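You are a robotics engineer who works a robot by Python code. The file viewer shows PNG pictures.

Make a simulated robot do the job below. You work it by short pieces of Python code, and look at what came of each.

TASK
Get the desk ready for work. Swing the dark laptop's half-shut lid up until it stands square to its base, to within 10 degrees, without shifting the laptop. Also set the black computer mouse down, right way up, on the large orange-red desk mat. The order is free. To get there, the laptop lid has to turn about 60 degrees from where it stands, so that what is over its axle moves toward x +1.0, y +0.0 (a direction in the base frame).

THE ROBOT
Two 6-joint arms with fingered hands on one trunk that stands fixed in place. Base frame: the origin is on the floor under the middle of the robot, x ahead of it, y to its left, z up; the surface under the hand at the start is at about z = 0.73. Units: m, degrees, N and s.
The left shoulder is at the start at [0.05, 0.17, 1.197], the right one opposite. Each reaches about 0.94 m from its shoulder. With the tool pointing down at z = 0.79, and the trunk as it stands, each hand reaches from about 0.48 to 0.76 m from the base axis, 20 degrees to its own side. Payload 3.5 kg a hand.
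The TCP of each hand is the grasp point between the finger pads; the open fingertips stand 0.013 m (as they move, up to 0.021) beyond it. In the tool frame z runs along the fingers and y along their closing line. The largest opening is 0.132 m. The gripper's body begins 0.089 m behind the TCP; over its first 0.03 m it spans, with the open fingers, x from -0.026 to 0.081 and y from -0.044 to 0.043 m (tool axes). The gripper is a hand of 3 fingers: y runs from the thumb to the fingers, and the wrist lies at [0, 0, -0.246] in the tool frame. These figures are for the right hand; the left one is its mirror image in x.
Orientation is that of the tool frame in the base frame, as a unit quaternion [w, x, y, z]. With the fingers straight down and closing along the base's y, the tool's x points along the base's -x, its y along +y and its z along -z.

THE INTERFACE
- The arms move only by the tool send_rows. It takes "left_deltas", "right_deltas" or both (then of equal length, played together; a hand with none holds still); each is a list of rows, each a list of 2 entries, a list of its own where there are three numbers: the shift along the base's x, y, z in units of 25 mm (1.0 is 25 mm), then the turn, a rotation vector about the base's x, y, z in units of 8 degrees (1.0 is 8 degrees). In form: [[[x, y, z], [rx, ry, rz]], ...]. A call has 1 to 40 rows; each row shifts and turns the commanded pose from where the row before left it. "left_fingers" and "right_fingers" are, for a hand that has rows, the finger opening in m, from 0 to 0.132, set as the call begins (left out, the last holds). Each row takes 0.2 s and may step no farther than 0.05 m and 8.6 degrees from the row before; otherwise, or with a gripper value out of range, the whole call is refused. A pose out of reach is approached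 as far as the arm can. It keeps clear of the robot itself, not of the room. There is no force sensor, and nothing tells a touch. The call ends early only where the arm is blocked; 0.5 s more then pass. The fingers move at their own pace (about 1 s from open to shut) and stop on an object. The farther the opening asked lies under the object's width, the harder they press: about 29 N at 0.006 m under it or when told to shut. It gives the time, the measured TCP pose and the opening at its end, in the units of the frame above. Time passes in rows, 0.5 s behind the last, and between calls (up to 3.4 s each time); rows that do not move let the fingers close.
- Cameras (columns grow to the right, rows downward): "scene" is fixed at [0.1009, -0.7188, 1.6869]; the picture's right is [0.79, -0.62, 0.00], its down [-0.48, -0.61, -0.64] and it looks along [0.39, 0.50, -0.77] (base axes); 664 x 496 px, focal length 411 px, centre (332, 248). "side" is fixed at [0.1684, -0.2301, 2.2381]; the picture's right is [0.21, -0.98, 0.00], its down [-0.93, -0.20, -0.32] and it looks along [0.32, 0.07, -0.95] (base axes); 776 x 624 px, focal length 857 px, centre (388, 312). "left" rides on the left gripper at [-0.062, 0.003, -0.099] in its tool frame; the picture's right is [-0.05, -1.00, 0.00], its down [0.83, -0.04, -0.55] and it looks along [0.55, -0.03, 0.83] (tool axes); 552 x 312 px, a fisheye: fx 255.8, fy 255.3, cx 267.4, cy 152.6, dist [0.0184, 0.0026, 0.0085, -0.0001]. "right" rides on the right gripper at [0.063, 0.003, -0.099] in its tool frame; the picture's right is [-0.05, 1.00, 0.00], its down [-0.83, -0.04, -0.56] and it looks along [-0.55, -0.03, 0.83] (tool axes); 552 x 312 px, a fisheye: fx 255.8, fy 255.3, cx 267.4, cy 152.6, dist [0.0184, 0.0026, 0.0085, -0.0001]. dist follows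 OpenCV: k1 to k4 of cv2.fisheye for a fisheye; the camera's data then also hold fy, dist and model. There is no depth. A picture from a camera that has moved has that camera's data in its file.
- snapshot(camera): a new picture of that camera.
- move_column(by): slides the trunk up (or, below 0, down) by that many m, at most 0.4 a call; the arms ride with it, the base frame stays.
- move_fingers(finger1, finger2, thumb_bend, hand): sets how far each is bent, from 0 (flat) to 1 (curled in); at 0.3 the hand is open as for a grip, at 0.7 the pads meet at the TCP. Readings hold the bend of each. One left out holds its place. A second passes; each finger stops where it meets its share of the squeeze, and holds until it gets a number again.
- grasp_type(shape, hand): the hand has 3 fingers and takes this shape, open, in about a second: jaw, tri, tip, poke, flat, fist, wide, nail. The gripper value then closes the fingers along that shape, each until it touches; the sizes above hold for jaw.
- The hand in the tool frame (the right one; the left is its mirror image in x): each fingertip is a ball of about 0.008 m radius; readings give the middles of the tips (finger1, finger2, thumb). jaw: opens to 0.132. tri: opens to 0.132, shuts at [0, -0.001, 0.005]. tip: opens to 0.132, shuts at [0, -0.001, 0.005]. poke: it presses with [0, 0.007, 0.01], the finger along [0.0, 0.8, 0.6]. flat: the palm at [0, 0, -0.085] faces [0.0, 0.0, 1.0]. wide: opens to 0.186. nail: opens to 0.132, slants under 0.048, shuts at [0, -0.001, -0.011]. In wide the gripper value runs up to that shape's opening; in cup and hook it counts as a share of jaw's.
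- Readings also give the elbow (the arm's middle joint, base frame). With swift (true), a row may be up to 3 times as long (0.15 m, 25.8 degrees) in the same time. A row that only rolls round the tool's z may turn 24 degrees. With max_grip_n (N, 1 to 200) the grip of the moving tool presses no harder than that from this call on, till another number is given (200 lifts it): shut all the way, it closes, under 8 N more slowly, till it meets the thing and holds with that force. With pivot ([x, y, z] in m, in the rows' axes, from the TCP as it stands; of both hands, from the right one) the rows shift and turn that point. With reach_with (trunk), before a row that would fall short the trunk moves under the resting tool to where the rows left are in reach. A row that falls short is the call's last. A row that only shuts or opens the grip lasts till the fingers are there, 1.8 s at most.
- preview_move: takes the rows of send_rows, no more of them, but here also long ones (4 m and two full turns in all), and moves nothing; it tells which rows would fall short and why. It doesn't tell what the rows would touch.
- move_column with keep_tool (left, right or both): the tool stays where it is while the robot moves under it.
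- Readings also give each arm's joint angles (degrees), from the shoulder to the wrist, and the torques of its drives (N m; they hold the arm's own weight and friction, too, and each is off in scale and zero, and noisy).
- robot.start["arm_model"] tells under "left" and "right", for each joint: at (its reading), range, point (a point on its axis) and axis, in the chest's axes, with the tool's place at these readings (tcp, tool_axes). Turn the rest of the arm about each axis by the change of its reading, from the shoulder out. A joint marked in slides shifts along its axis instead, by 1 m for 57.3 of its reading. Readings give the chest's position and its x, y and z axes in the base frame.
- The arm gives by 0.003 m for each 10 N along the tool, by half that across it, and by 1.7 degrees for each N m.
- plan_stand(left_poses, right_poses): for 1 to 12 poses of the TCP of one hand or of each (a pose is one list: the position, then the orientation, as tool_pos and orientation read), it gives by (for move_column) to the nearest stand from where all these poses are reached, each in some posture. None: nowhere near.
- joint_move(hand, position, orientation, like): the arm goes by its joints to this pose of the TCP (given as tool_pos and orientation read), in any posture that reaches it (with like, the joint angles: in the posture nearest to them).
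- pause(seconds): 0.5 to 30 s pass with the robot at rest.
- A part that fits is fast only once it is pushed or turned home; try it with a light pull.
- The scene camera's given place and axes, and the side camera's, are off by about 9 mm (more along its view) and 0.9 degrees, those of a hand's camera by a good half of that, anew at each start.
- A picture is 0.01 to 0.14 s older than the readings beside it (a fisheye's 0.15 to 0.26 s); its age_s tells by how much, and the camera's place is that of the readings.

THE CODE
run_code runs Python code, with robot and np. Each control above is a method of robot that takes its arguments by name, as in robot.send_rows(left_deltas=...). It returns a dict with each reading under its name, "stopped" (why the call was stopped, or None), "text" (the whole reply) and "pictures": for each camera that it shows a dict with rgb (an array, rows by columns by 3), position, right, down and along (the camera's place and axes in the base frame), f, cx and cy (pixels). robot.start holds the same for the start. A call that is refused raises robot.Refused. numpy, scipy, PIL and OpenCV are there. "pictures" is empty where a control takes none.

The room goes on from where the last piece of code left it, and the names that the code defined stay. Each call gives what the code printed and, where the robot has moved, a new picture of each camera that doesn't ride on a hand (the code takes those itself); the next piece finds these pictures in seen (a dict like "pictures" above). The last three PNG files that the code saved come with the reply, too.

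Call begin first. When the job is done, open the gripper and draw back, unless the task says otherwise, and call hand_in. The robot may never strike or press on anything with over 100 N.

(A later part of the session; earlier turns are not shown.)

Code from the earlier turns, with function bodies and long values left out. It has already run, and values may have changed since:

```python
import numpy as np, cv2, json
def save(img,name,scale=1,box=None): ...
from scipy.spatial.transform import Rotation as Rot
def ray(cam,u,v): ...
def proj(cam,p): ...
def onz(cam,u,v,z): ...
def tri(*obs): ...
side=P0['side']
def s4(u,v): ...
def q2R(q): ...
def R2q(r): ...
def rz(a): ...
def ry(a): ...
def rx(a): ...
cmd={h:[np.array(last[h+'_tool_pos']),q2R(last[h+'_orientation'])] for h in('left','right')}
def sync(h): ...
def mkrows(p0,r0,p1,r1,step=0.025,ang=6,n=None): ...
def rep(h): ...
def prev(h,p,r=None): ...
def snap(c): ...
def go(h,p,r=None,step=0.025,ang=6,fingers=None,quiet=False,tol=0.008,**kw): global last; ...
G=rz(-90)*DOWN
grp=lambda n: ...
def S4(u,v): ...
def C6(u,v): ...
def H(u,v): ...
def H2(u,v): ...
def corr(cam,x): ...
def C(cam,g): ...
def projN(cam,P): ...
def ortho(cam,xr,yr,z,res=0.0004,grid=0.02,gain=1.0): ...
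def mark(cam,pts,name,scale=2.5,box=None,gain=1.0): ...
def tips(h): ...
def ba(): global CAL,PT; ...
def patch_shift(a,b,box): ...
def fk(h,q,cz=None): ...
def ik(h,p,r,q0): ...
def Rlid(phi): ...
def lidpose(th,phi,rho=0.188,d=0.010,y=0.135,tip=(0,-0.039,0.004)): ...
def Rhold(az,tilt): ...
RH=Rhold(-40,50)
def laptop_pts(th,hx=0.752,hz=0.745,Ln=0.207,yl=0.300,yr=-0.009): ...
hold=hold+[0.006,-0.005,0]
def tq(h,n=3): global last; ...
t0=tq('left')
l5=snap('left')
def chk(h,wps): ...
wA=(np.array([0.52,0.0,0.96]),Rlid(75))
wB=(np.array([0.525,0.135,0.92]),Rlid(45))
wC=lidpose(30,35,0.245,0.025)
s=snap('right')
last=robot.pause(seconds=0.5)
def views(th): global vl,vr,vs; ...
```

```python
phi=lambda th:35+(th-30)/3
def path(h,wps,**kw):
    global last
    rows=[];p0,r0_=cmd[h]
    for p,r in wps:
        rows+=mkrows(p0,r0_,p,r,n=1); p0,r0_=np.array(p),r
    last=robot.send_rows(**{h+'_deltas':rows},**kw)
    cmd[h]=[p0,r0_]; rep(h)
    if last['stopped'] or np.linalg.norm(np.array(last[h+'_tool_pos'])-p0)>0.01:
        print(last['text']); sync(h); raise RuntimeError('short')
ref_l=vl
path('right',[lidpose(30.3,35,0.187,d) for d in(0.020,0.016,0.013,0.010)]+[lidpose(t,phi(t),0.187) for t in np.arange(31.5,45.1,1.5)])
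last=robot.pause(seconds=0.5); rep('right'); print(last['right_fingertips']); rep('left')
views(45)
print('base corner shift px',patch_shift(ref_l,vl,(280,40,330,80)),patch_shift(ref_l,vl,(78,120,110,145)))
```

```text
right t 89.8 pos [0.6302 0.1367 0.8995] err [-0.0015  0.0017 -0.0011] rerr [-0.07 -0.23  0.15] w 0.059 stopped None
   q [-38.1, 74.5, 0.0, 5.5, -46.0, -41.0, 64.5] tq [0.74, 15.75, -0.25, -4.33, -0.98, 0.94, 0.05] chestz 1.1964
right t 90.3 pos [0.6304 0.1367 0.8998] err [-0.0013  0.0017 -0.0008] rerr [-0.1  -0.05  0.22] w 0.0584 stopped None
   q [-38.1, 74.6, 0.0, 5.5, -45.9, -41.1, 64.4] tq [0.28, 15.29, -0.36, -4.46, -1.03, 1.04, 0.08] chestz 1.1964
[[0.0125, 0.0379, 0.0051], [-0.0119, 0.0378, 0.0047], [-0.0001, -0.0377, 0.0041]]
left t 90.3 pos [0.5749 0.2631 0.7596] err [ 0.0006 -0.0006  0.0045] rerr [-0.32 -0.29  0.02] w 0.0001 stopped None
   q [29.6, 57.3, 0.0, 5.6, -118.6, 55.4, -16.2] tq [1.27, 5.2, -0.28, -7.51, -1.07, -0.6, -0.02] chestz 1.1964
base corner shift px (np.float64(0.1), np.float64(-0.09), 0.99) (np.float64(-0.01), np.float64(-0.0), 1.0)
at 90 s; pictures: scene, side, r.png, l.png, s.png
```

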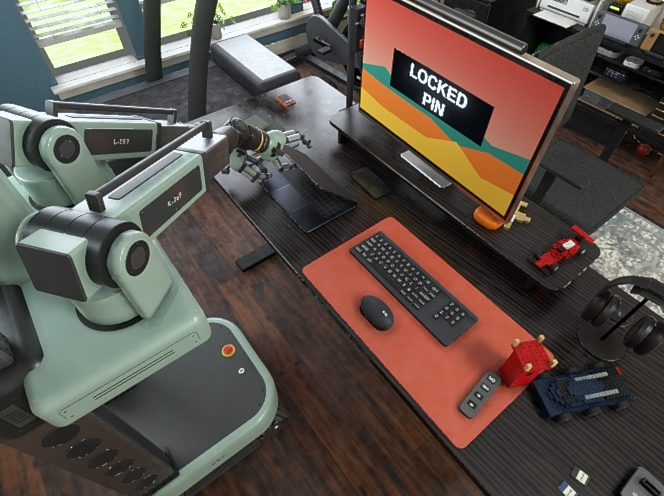

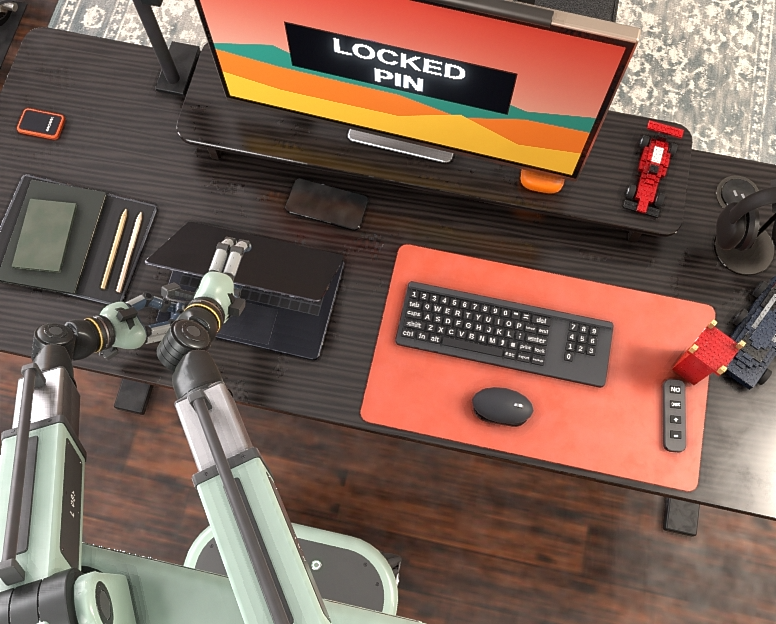

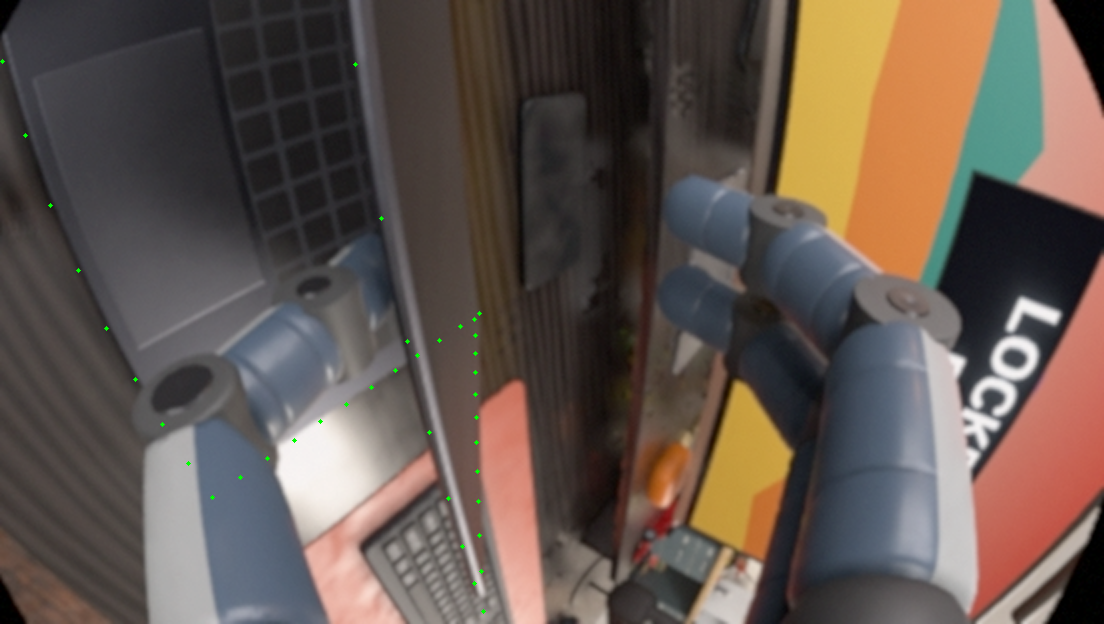

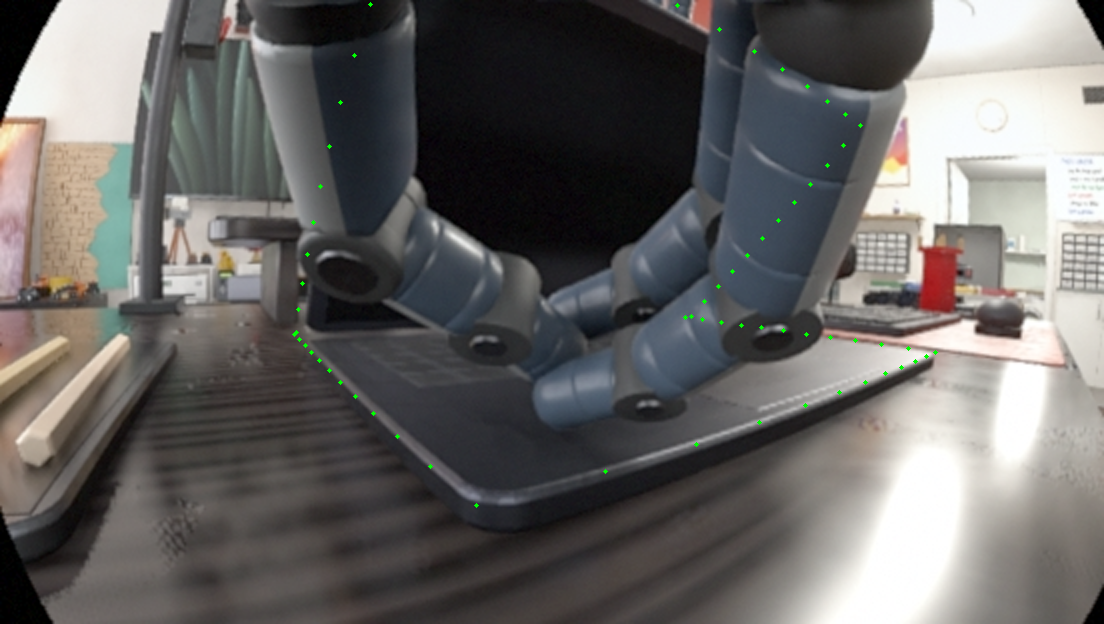

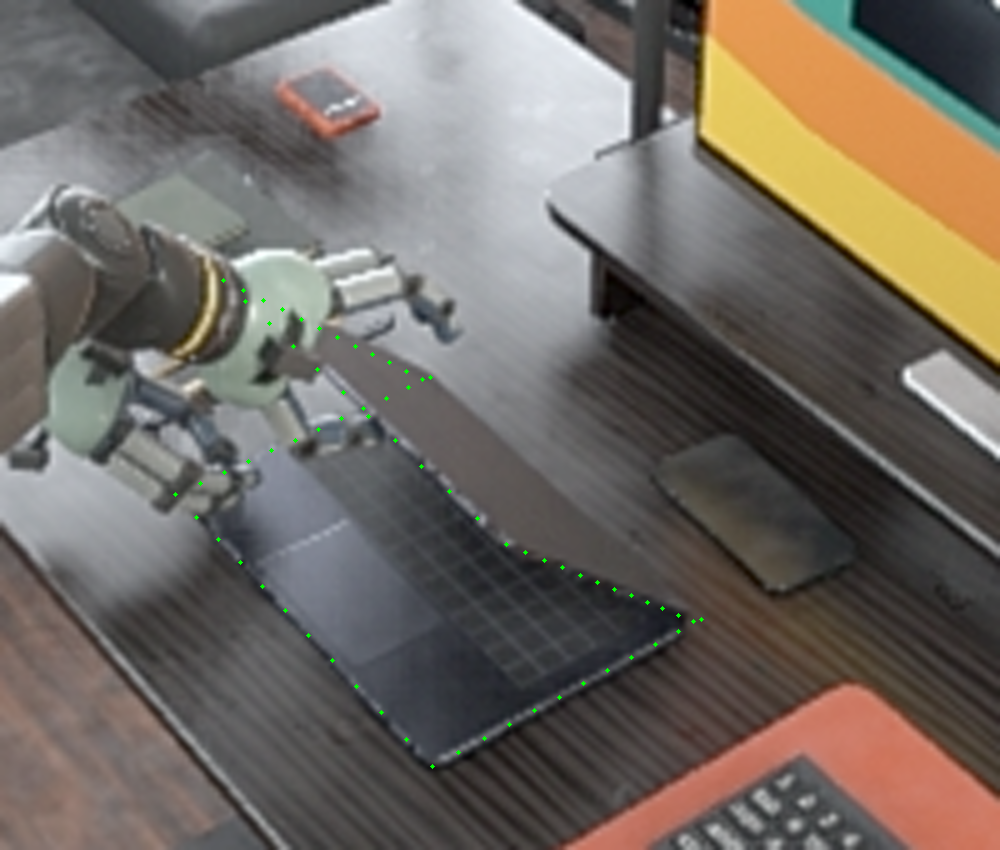

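```python
path('right',[lidpose(t,phi(t),0.187) for t in np.arange(46.5,67.6,1.5)])
last=robot.pause(seconds=0.5); rep('right'); print(last['right_fingertips']); rep('left')
views(67.5)
print('base corner shift px',patch_shift(ref_l,vl,(280,40,330,80)),patch_shift(ref_l,vl,(78,120,110,145)))
```

```text
right t 93.9 pos [0.694  0.1374 0.9406] err [-0.0003  0.0024 -0.0006] rerr [-0.3   0.04 -0.12] w 0.0593 stopped None
   q [-32.8, 82.7, 0.0, 8.8, -29.2, -49.1, 45.5] tq [0.4, 16.82, -0.32, -0.15, -0.76, 1.38, 0.07] chestz 1.1964
right t 94.4 pos [0.6941 0.1375 0.9406] err [-0.0002  0.0025 -0.0006] rerr [-0.21  0.04  0.09] w 0.0597 stopped None
   q [-32.8, 82.6, 0.0, 8.8, -29.2, -49.0, 45.6] tq [0.08, 15.4, -0.3, -0.85, -0.7, 1.27, 0.1] chestz 1.1964
[[0.0125, 0.0379, 0.0051], [-0.0119, 0.0378, 0.0047], [-0.0003, -0.0396, 0.0031]]
left t 94.4 pos [0.5749 0.2631 0.7596] err [ 0.0006 -0.0006  0.0045] rerr [-0.32 -0.29  0.02] w 0.0001 stopped None
   q [29.6, 57.3, 0.0, 5.6, -118.6, 55.4, -16.2] tq [0.65, 5.14, -0.38, -7.21, -1.11, -0.58, 0.03] chestz 1.1964
base corner shift px (np.float64(-0.05), np.float64(0.04), 0.99) (np.float64(-0.0), np.float64(0.01), 1.0)
at 94 s; pictures: scene, side, r.png, l.png, s.png
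```

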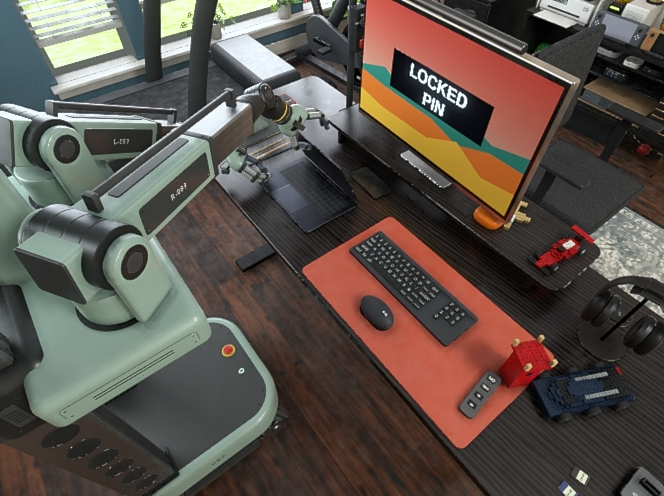

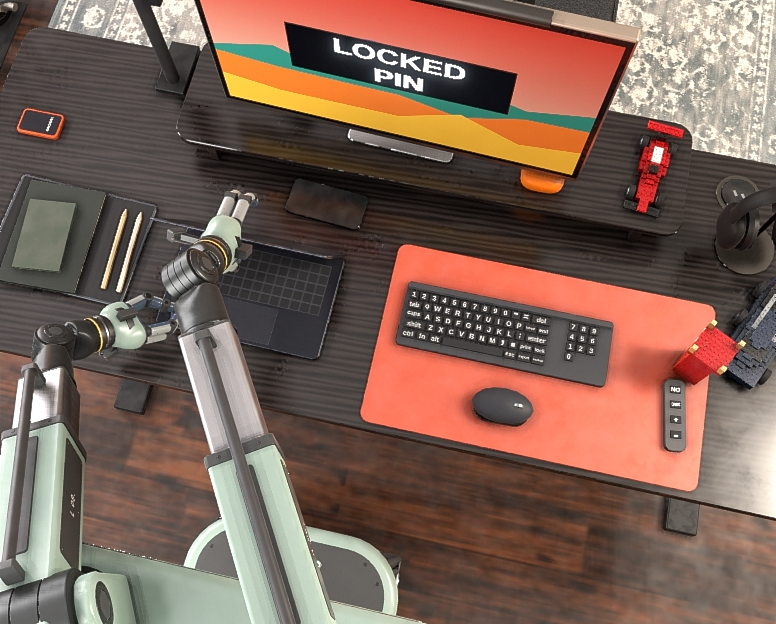

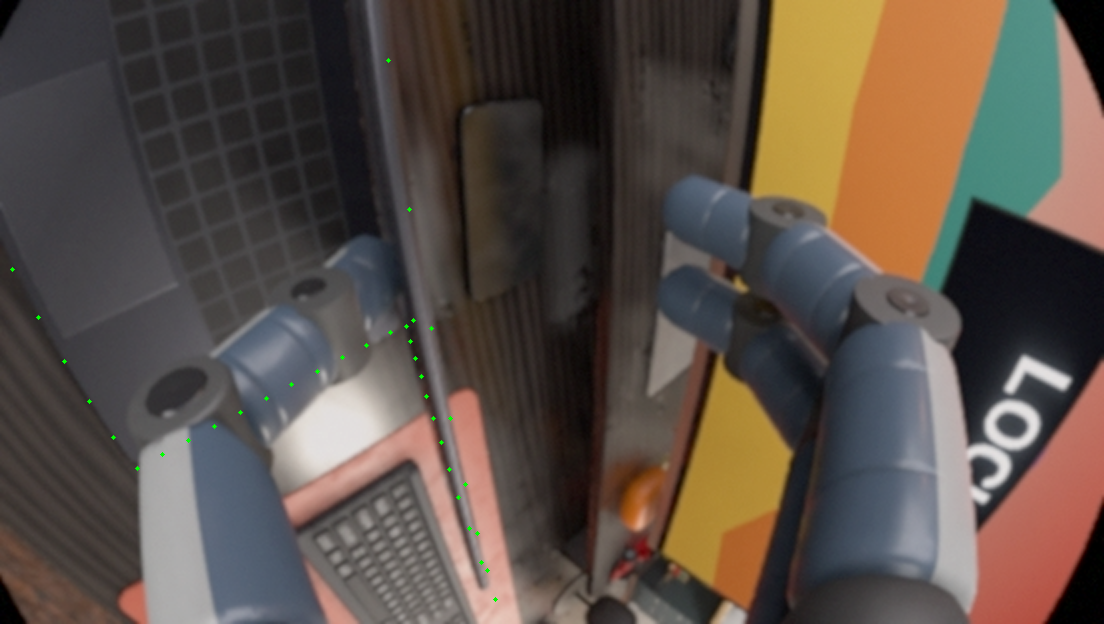

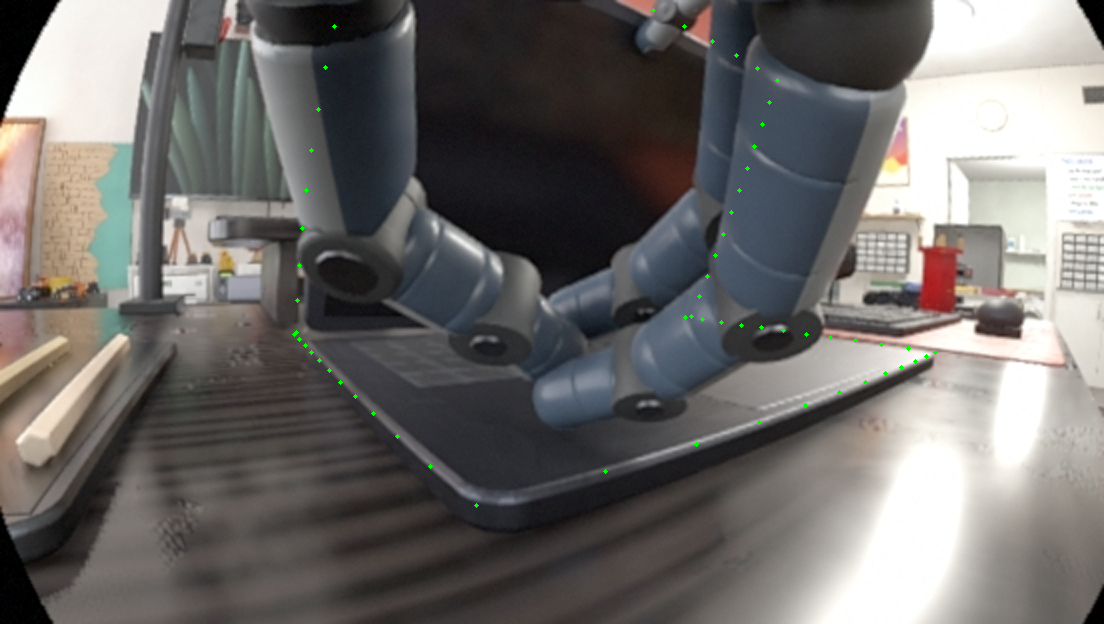

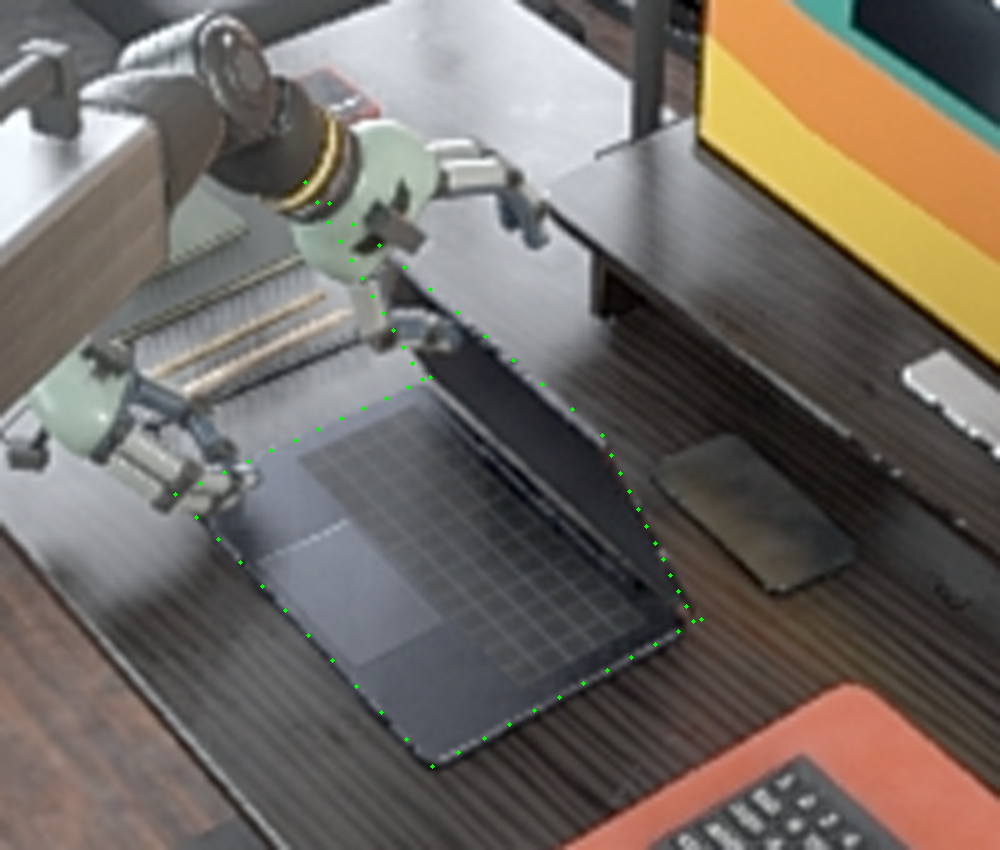

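```python
path('right',[lidpose(t,phi(t),0.187-0.002*(t-67.5)/22.5) for t in np.arange(69,90.1,1.5)])
last=robot.pause(seconds=0.5); rep('right'); print(tips('right')); rep('left')
views(90)
print('base corner shift px',patch_shift(ref_l,vl,(280,40,330,80)),patch_shift(ref_l,vl,(78,120,110,145)))
```

```text
right t 97.9 pos [0.7679 0.1365 0.9541] err [-0.0008  0.0015  0.0005] rerr [-0.28 -0.15  0.08] w 0.06 stopped None
   q [-28.1, 86.5, 0.0, 13.5, -19.1, -56.3, 34.3] tq [0.24, 17.25, -0.27, 2.08, -0.28, 1.23, 0.06] chestz 1.1964
right t 98.4 pos [0.7683 0.1365 0.9542] err [-0.0004  0.0015  0.0006] rerr [-0.38  0.1   0.13] w 0.06 stopped None
   q [-28.1, 86.5, 0.0, 13.5, -19.1, -56.4, 34.3] tq [-0.2, 17.0, -0.3, 1.98, -0.37, 1.33, 0.08] chestz 1.1964
[[0.8023 0.1492 0.9716]
 [0.802  0.1248 0.972 ]
 [0.7376 0.136  0.929 ]]
left t 98.4 pos [0.5749 0.2631 0.7596] err [ 0.0006 -0.0006  0.0045] rerr [-0.32 -0.29  0.02] w 0.0001 stopped None
   q [29.6, 57.3, 0.0, 5.7, -118.6, 55.4, -16.2] tq [0.79, 4.99, -0.1, -7.52, -1.06, -0.57, -0.02] chestz 1.1964
base corner shift px (np.float64(0.16), np.float64(-0.06), 0.98) (np.float64(0.07), np.float64(0.07), 1.0)
at 98 s; pictures: scene, side, r.png, l.png, s.png
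```

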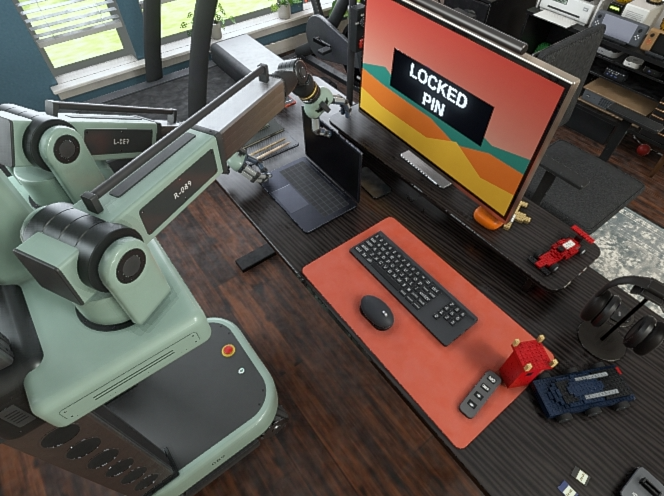

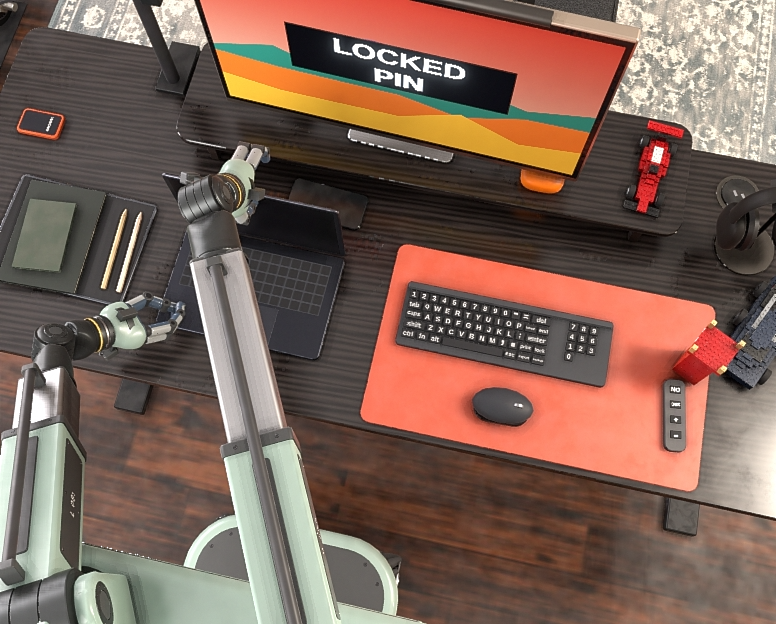

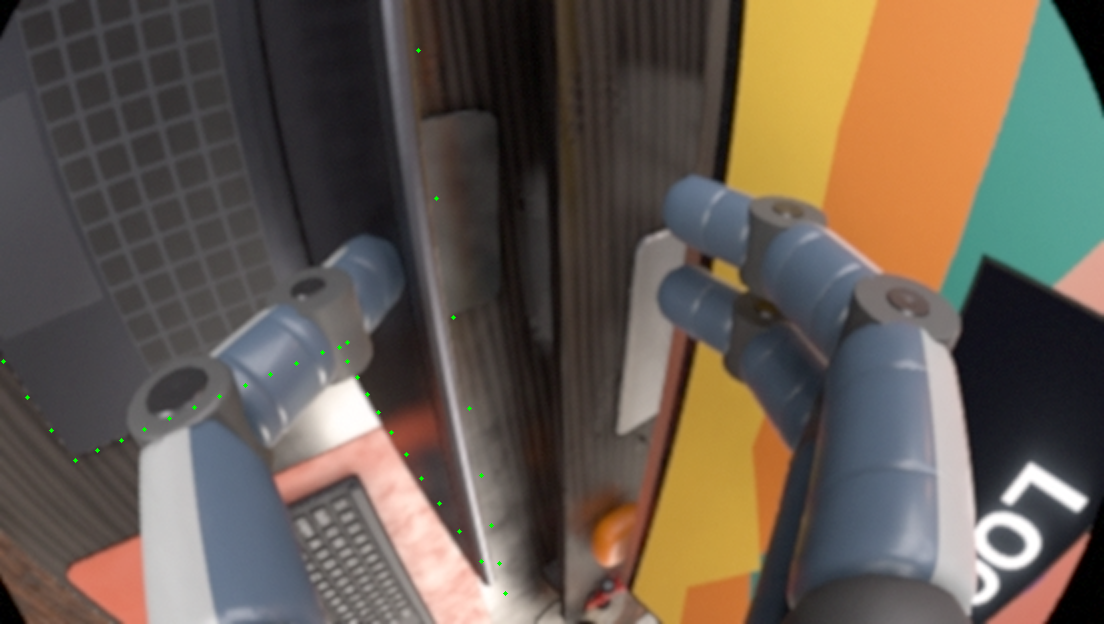

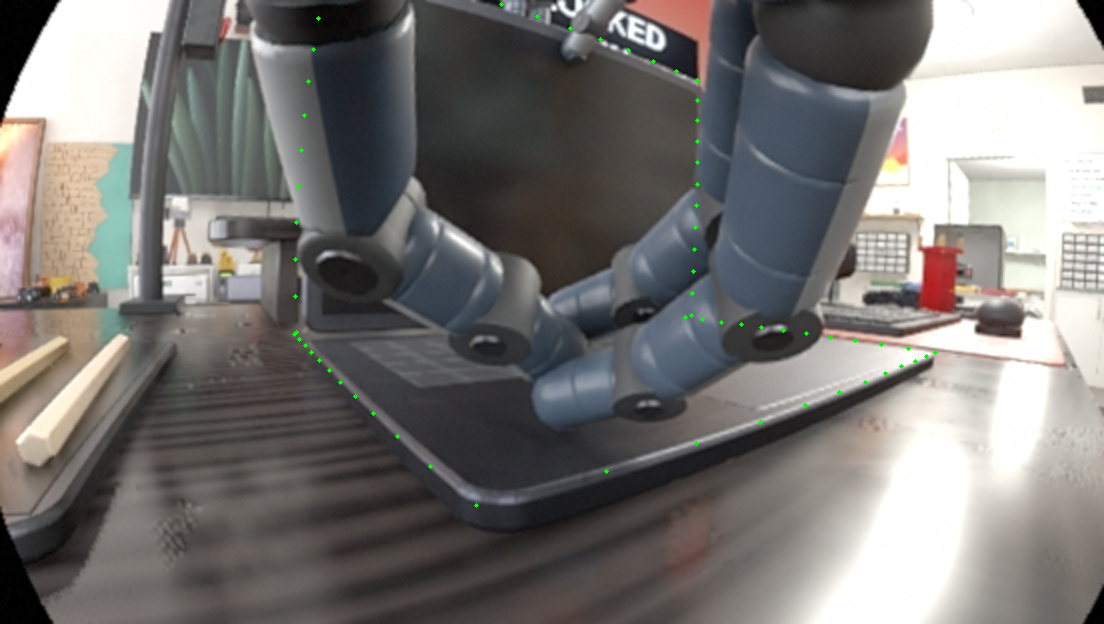

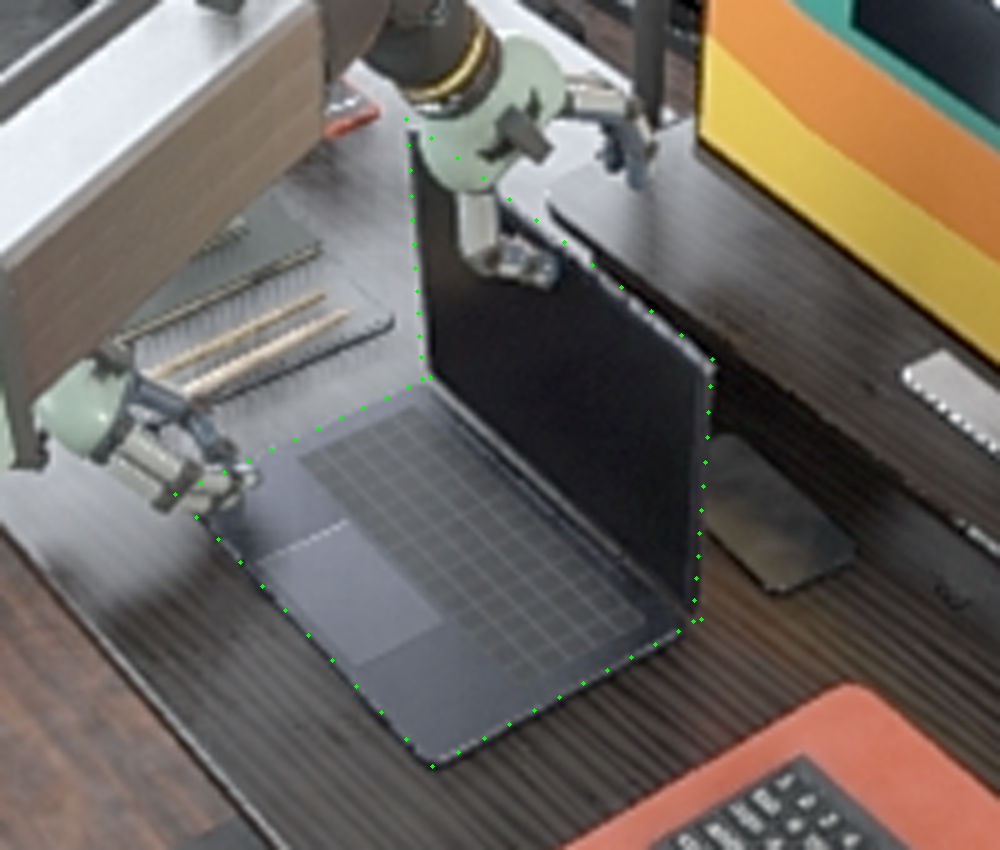

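```python
p,r=cmd['right']
go('right',p+[-0.014,0,0.002],r,step=0.005,quiet=True)
go('right',p+[-0.05,0,0.055],r,step=0.012)
go('right',[0.62,-0.10,1.05],Rlid(80),step=0.025)
go('left',hold+[0,0,0.012],RH,step=0.004)
go('left',[0.51,0.325,0.83],RH,step=0.015)
go('left',[0.52,0.35,0.96],RH,step=0.025)
last=robot.pause(seconds=1)
vl=snap('left'); im=mark(C(vl,'l'),laptop_pts(90,0.749,0.743,0.203),None,2,gain=1.4); save(im[::-1,::-1],'l.png')
```

```text
right t 101.1 pos [0.7192 0.1395 1.0081] err [ 0.0005  0.0045 -0.0005] rerr [-0.23 -0.15 -0.07] w 0.06 stopped None
   q [-30.3, 91.3, 0.0, 11.0, -19.4, -61.5, 35.0] tq [-0.65, 15.24, -0.39, 1.21, -0.34, 0.46, 0.08] chestz 1.1963
right t 103.9 pos [ 0.6189 -0.0997  1.0522] err [-0.0011  0.0003  0.0022] rerr [-0.01 -0.22  0.08] w 0.06 stopped None
   q [-7.7, 100.5, 0.0, 6.8, -1.3, -90.3, 7.5] tq [0.38, 12.84, -0.28, 4.47, 0.04, 0.14, 0.02] chestz 1.1963
left t 105.3 pos [0.5739 0.2638 0.7722] err [-0.0004  0.0001 -0.0009] rerr [-0.13 -0.08  0.07] w 0.0001 stopped None
   q [29.6, 58.6, 0.0, 5.2, -119.6, 56.0, -14.6] tq [-0.25, 10.52, -0.29, -13.2, 0.56, 0.17, -0.02] chestz 1.1958
left t 107.5 pos [0.5112 0.3244 0.8268] err [ 0.0012 -0.0006 -0.0032] rerr [-0.28 -0.03 -0.12] w 0.0001 stopped None
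   q [41.2, 63.5, 0.0, 2.8, -124.5, 67.1, -16.0] tq [-0.01, 9.85, -0.26, -10.78, 0.6, 0.2, -0.14] chestz 1.1958
left t 109.3 pos [0.5207 0.3519 0.9607] err [0.0007 0.0019 0.0007] rerr [-0.24  0.07 -0.14] w 0.0001 stopped None
   q [42.8, 80.1, 0.0, 1.8, -129.0, 78.4, -3.0] tq [0.29, 10.68, 0.0, -3.66, 0.87, 0.1, -0.04] chestz 1.1958
at 110 s; pictures: scene, side, l.png
```

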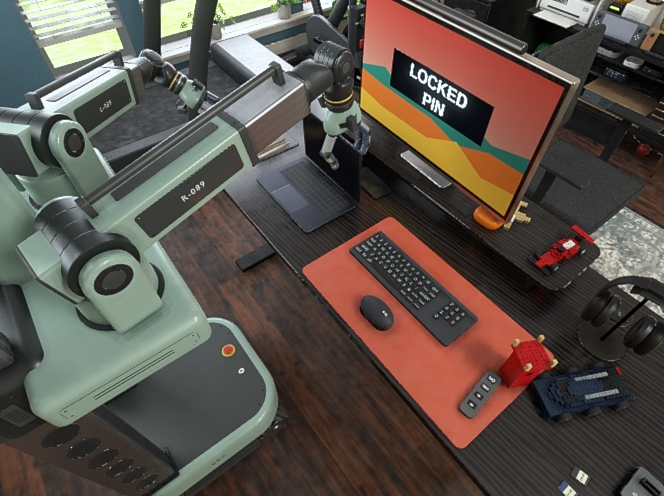

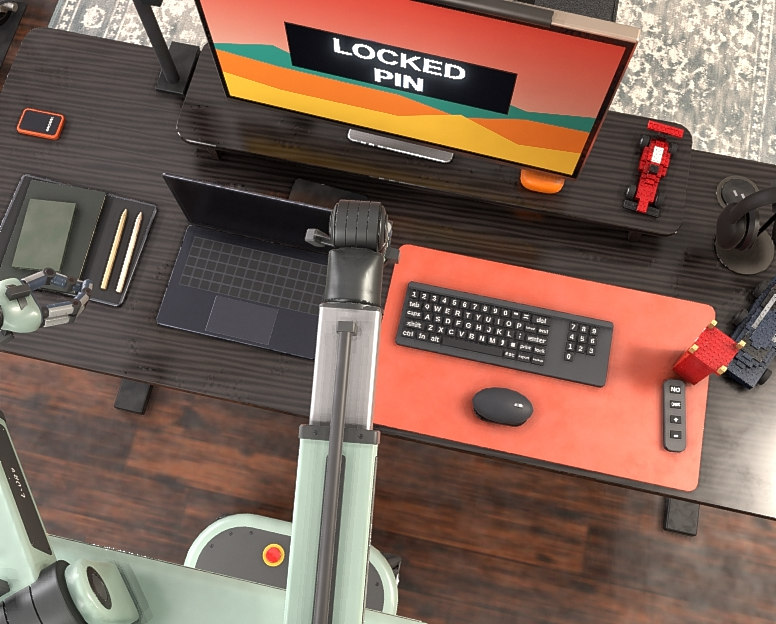

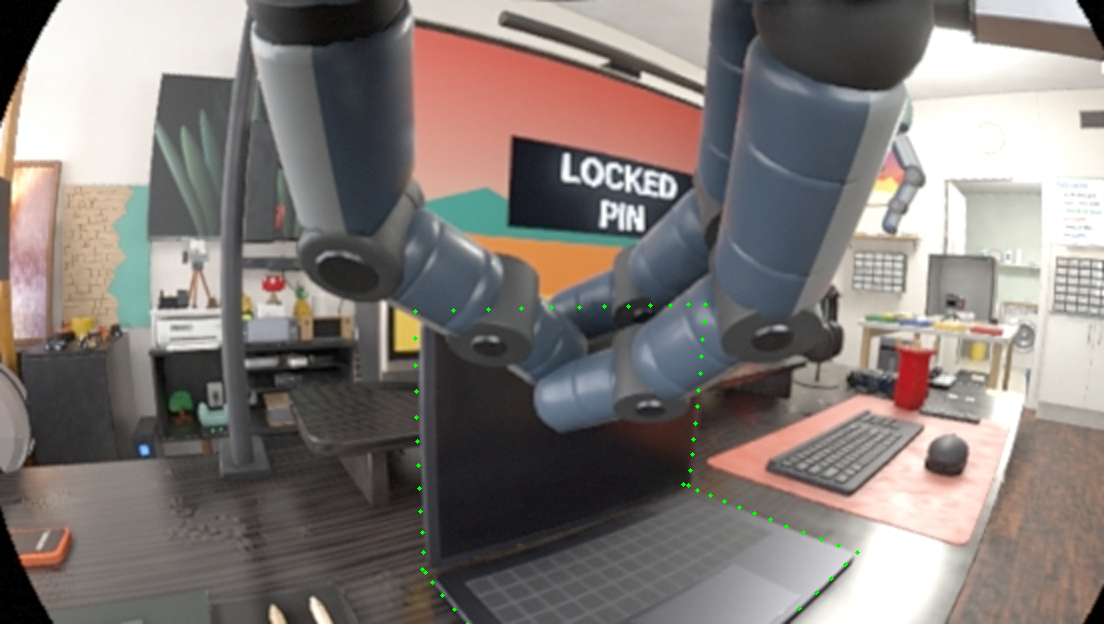

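```python
go('left',[0.50,0.36,1.03],RH,step=0.025,fingers=0.132,quiet=True)
go('right',[0.50,-0.27,1.05],G,fingers=0.132,quiet=True)
last=robot.pause(seconds=5); rep('left'); rep('right')
sd=snap('side'); sc=snap('scene'); vl=snap('left')
a=mark(C(sd,'side'),laptop_pts(90,0.749,0.743,0.203),None,4,(140,150,370,380),gain=1.5)
b=mark(C(sc,'scene'),laptop_pts(90,0.749,0.743,0.203),None,920/150,(240,95,390,245),gain=1.5)
save(np.hstack([a[:920],b[:920]]),'s.png')
im=mark(C(vl,'l'),laptop_pts(90,0.749,0.743,0.203),None,2,gain=1.4); save(im[::-1,::-1],'l.png')
for n,box in dict(baseFR=(300,340,328,364),baseFL=(152,312,178,334),keyboard=(545,315,615,345),remote=(660,385,690,455),tray=(95,270,135,305),redtower=(675,325,745,380)).items():
    print(n,patch_shift(side,sd,box))
print('mouse at',onz(C(sd,'side'),503,406,0.756))
```

```text
left t 118.7 pos [0.5013 0.3597 1.0308] err [ 0.0013 -0.0003  0.0008] rerr [-0.11 -0.04  0.1 ] w 0.1317 stopped None
   q [45.5, 89.1, 0.0, 1.0, -130.0, 86.0, 2.3] tq [-0.1, 9.94, -0.37, 0.11, 0.73, -0.05, -0.03] chestz 1.1958
right t 118.7 pos [ 0.5003 -0.2673  1.0501] err [0.0003 0.0027 0.0001] rerr [-0.16 -0.16  0.16] w 0.1315 stopped None
   q [12.2, 102.4, 0.0, 2.9, -0.1, -102.2, -12.5] tq [-0.08, 10.35, -0.45, 4.88, 0.0, 0.08, 0.07] chestz 1.1958
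baseFR (np.float64(-0.14), np.float64(-0.2), 0.93)
baseFL (np.float64(-0.03), np.float64(-0.01), 0.95)
keyboard (np.float64(0.01), np.float64(-0.01), 1.0)
remote (np.float64(0.01), np.float64(0.0), 1.0)
tray (np.float64(0.22), np.float64(0.17), 0.94)
redtower (np.float64(-0.02), np.float64(0.0), 1.0)
mouse at [ 0.5272 -0.3483  0.756 ]
at 119 s; pictures: scene, side, s.png, l.png
```

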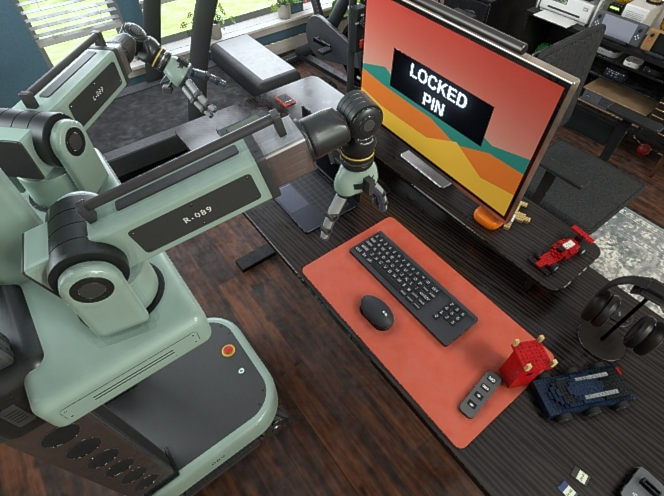

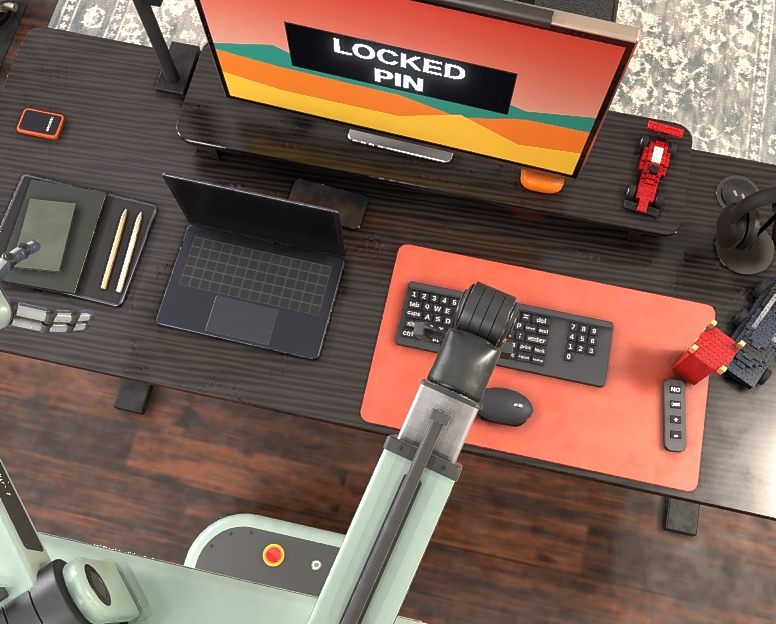

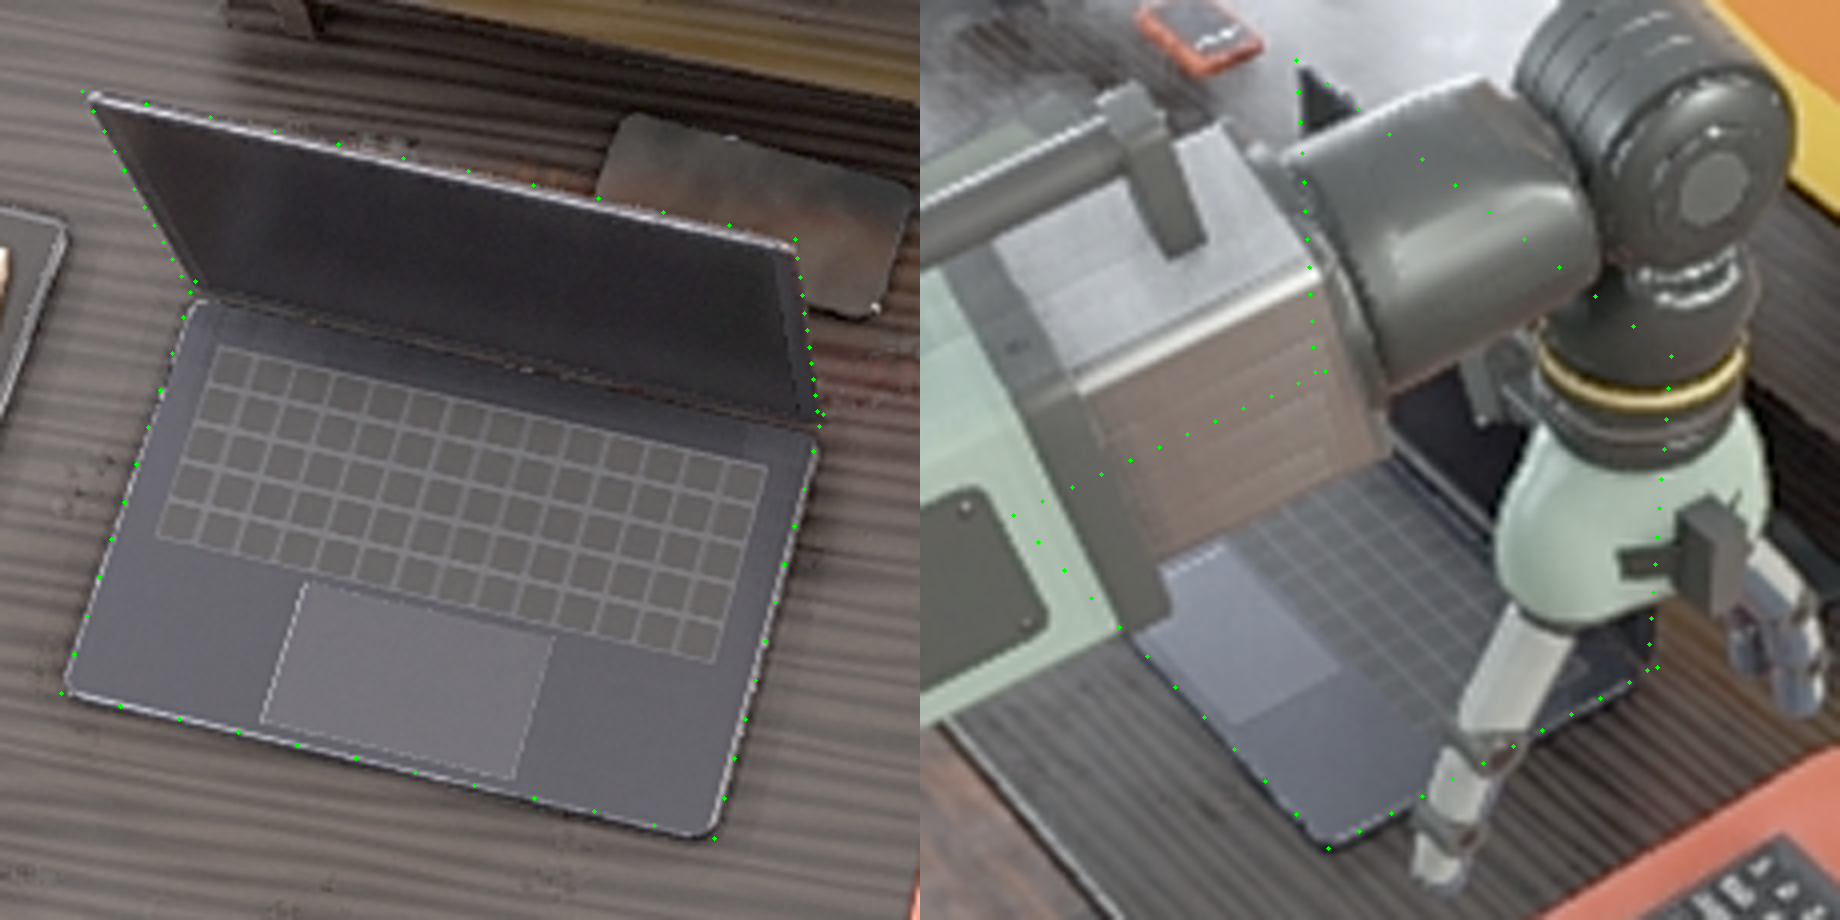

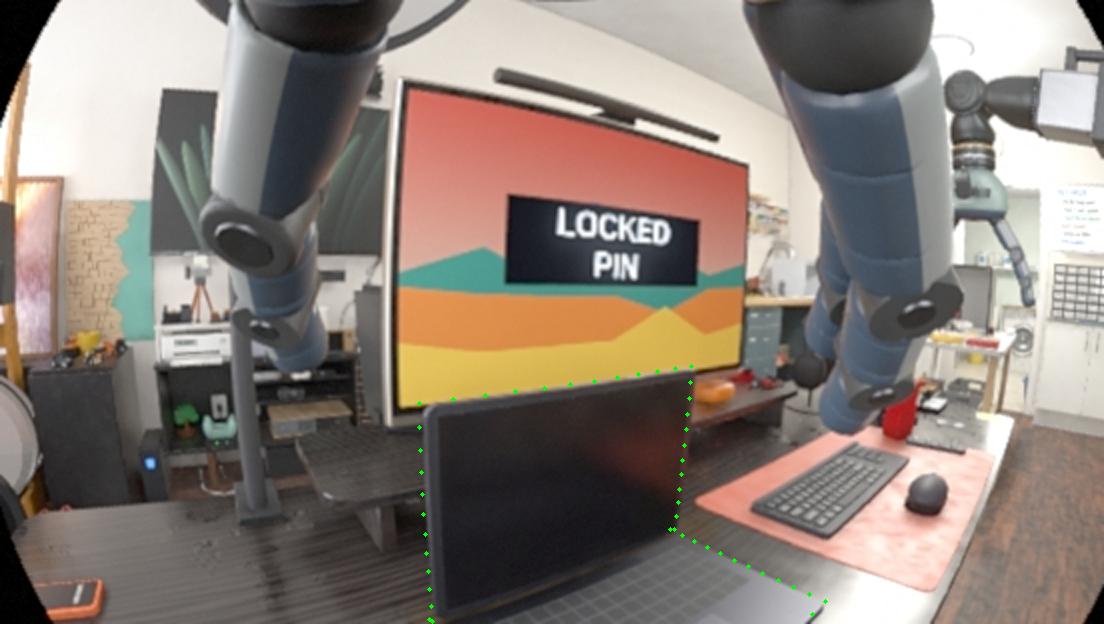

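Request:
hand_in()

```text
Handed in.
```

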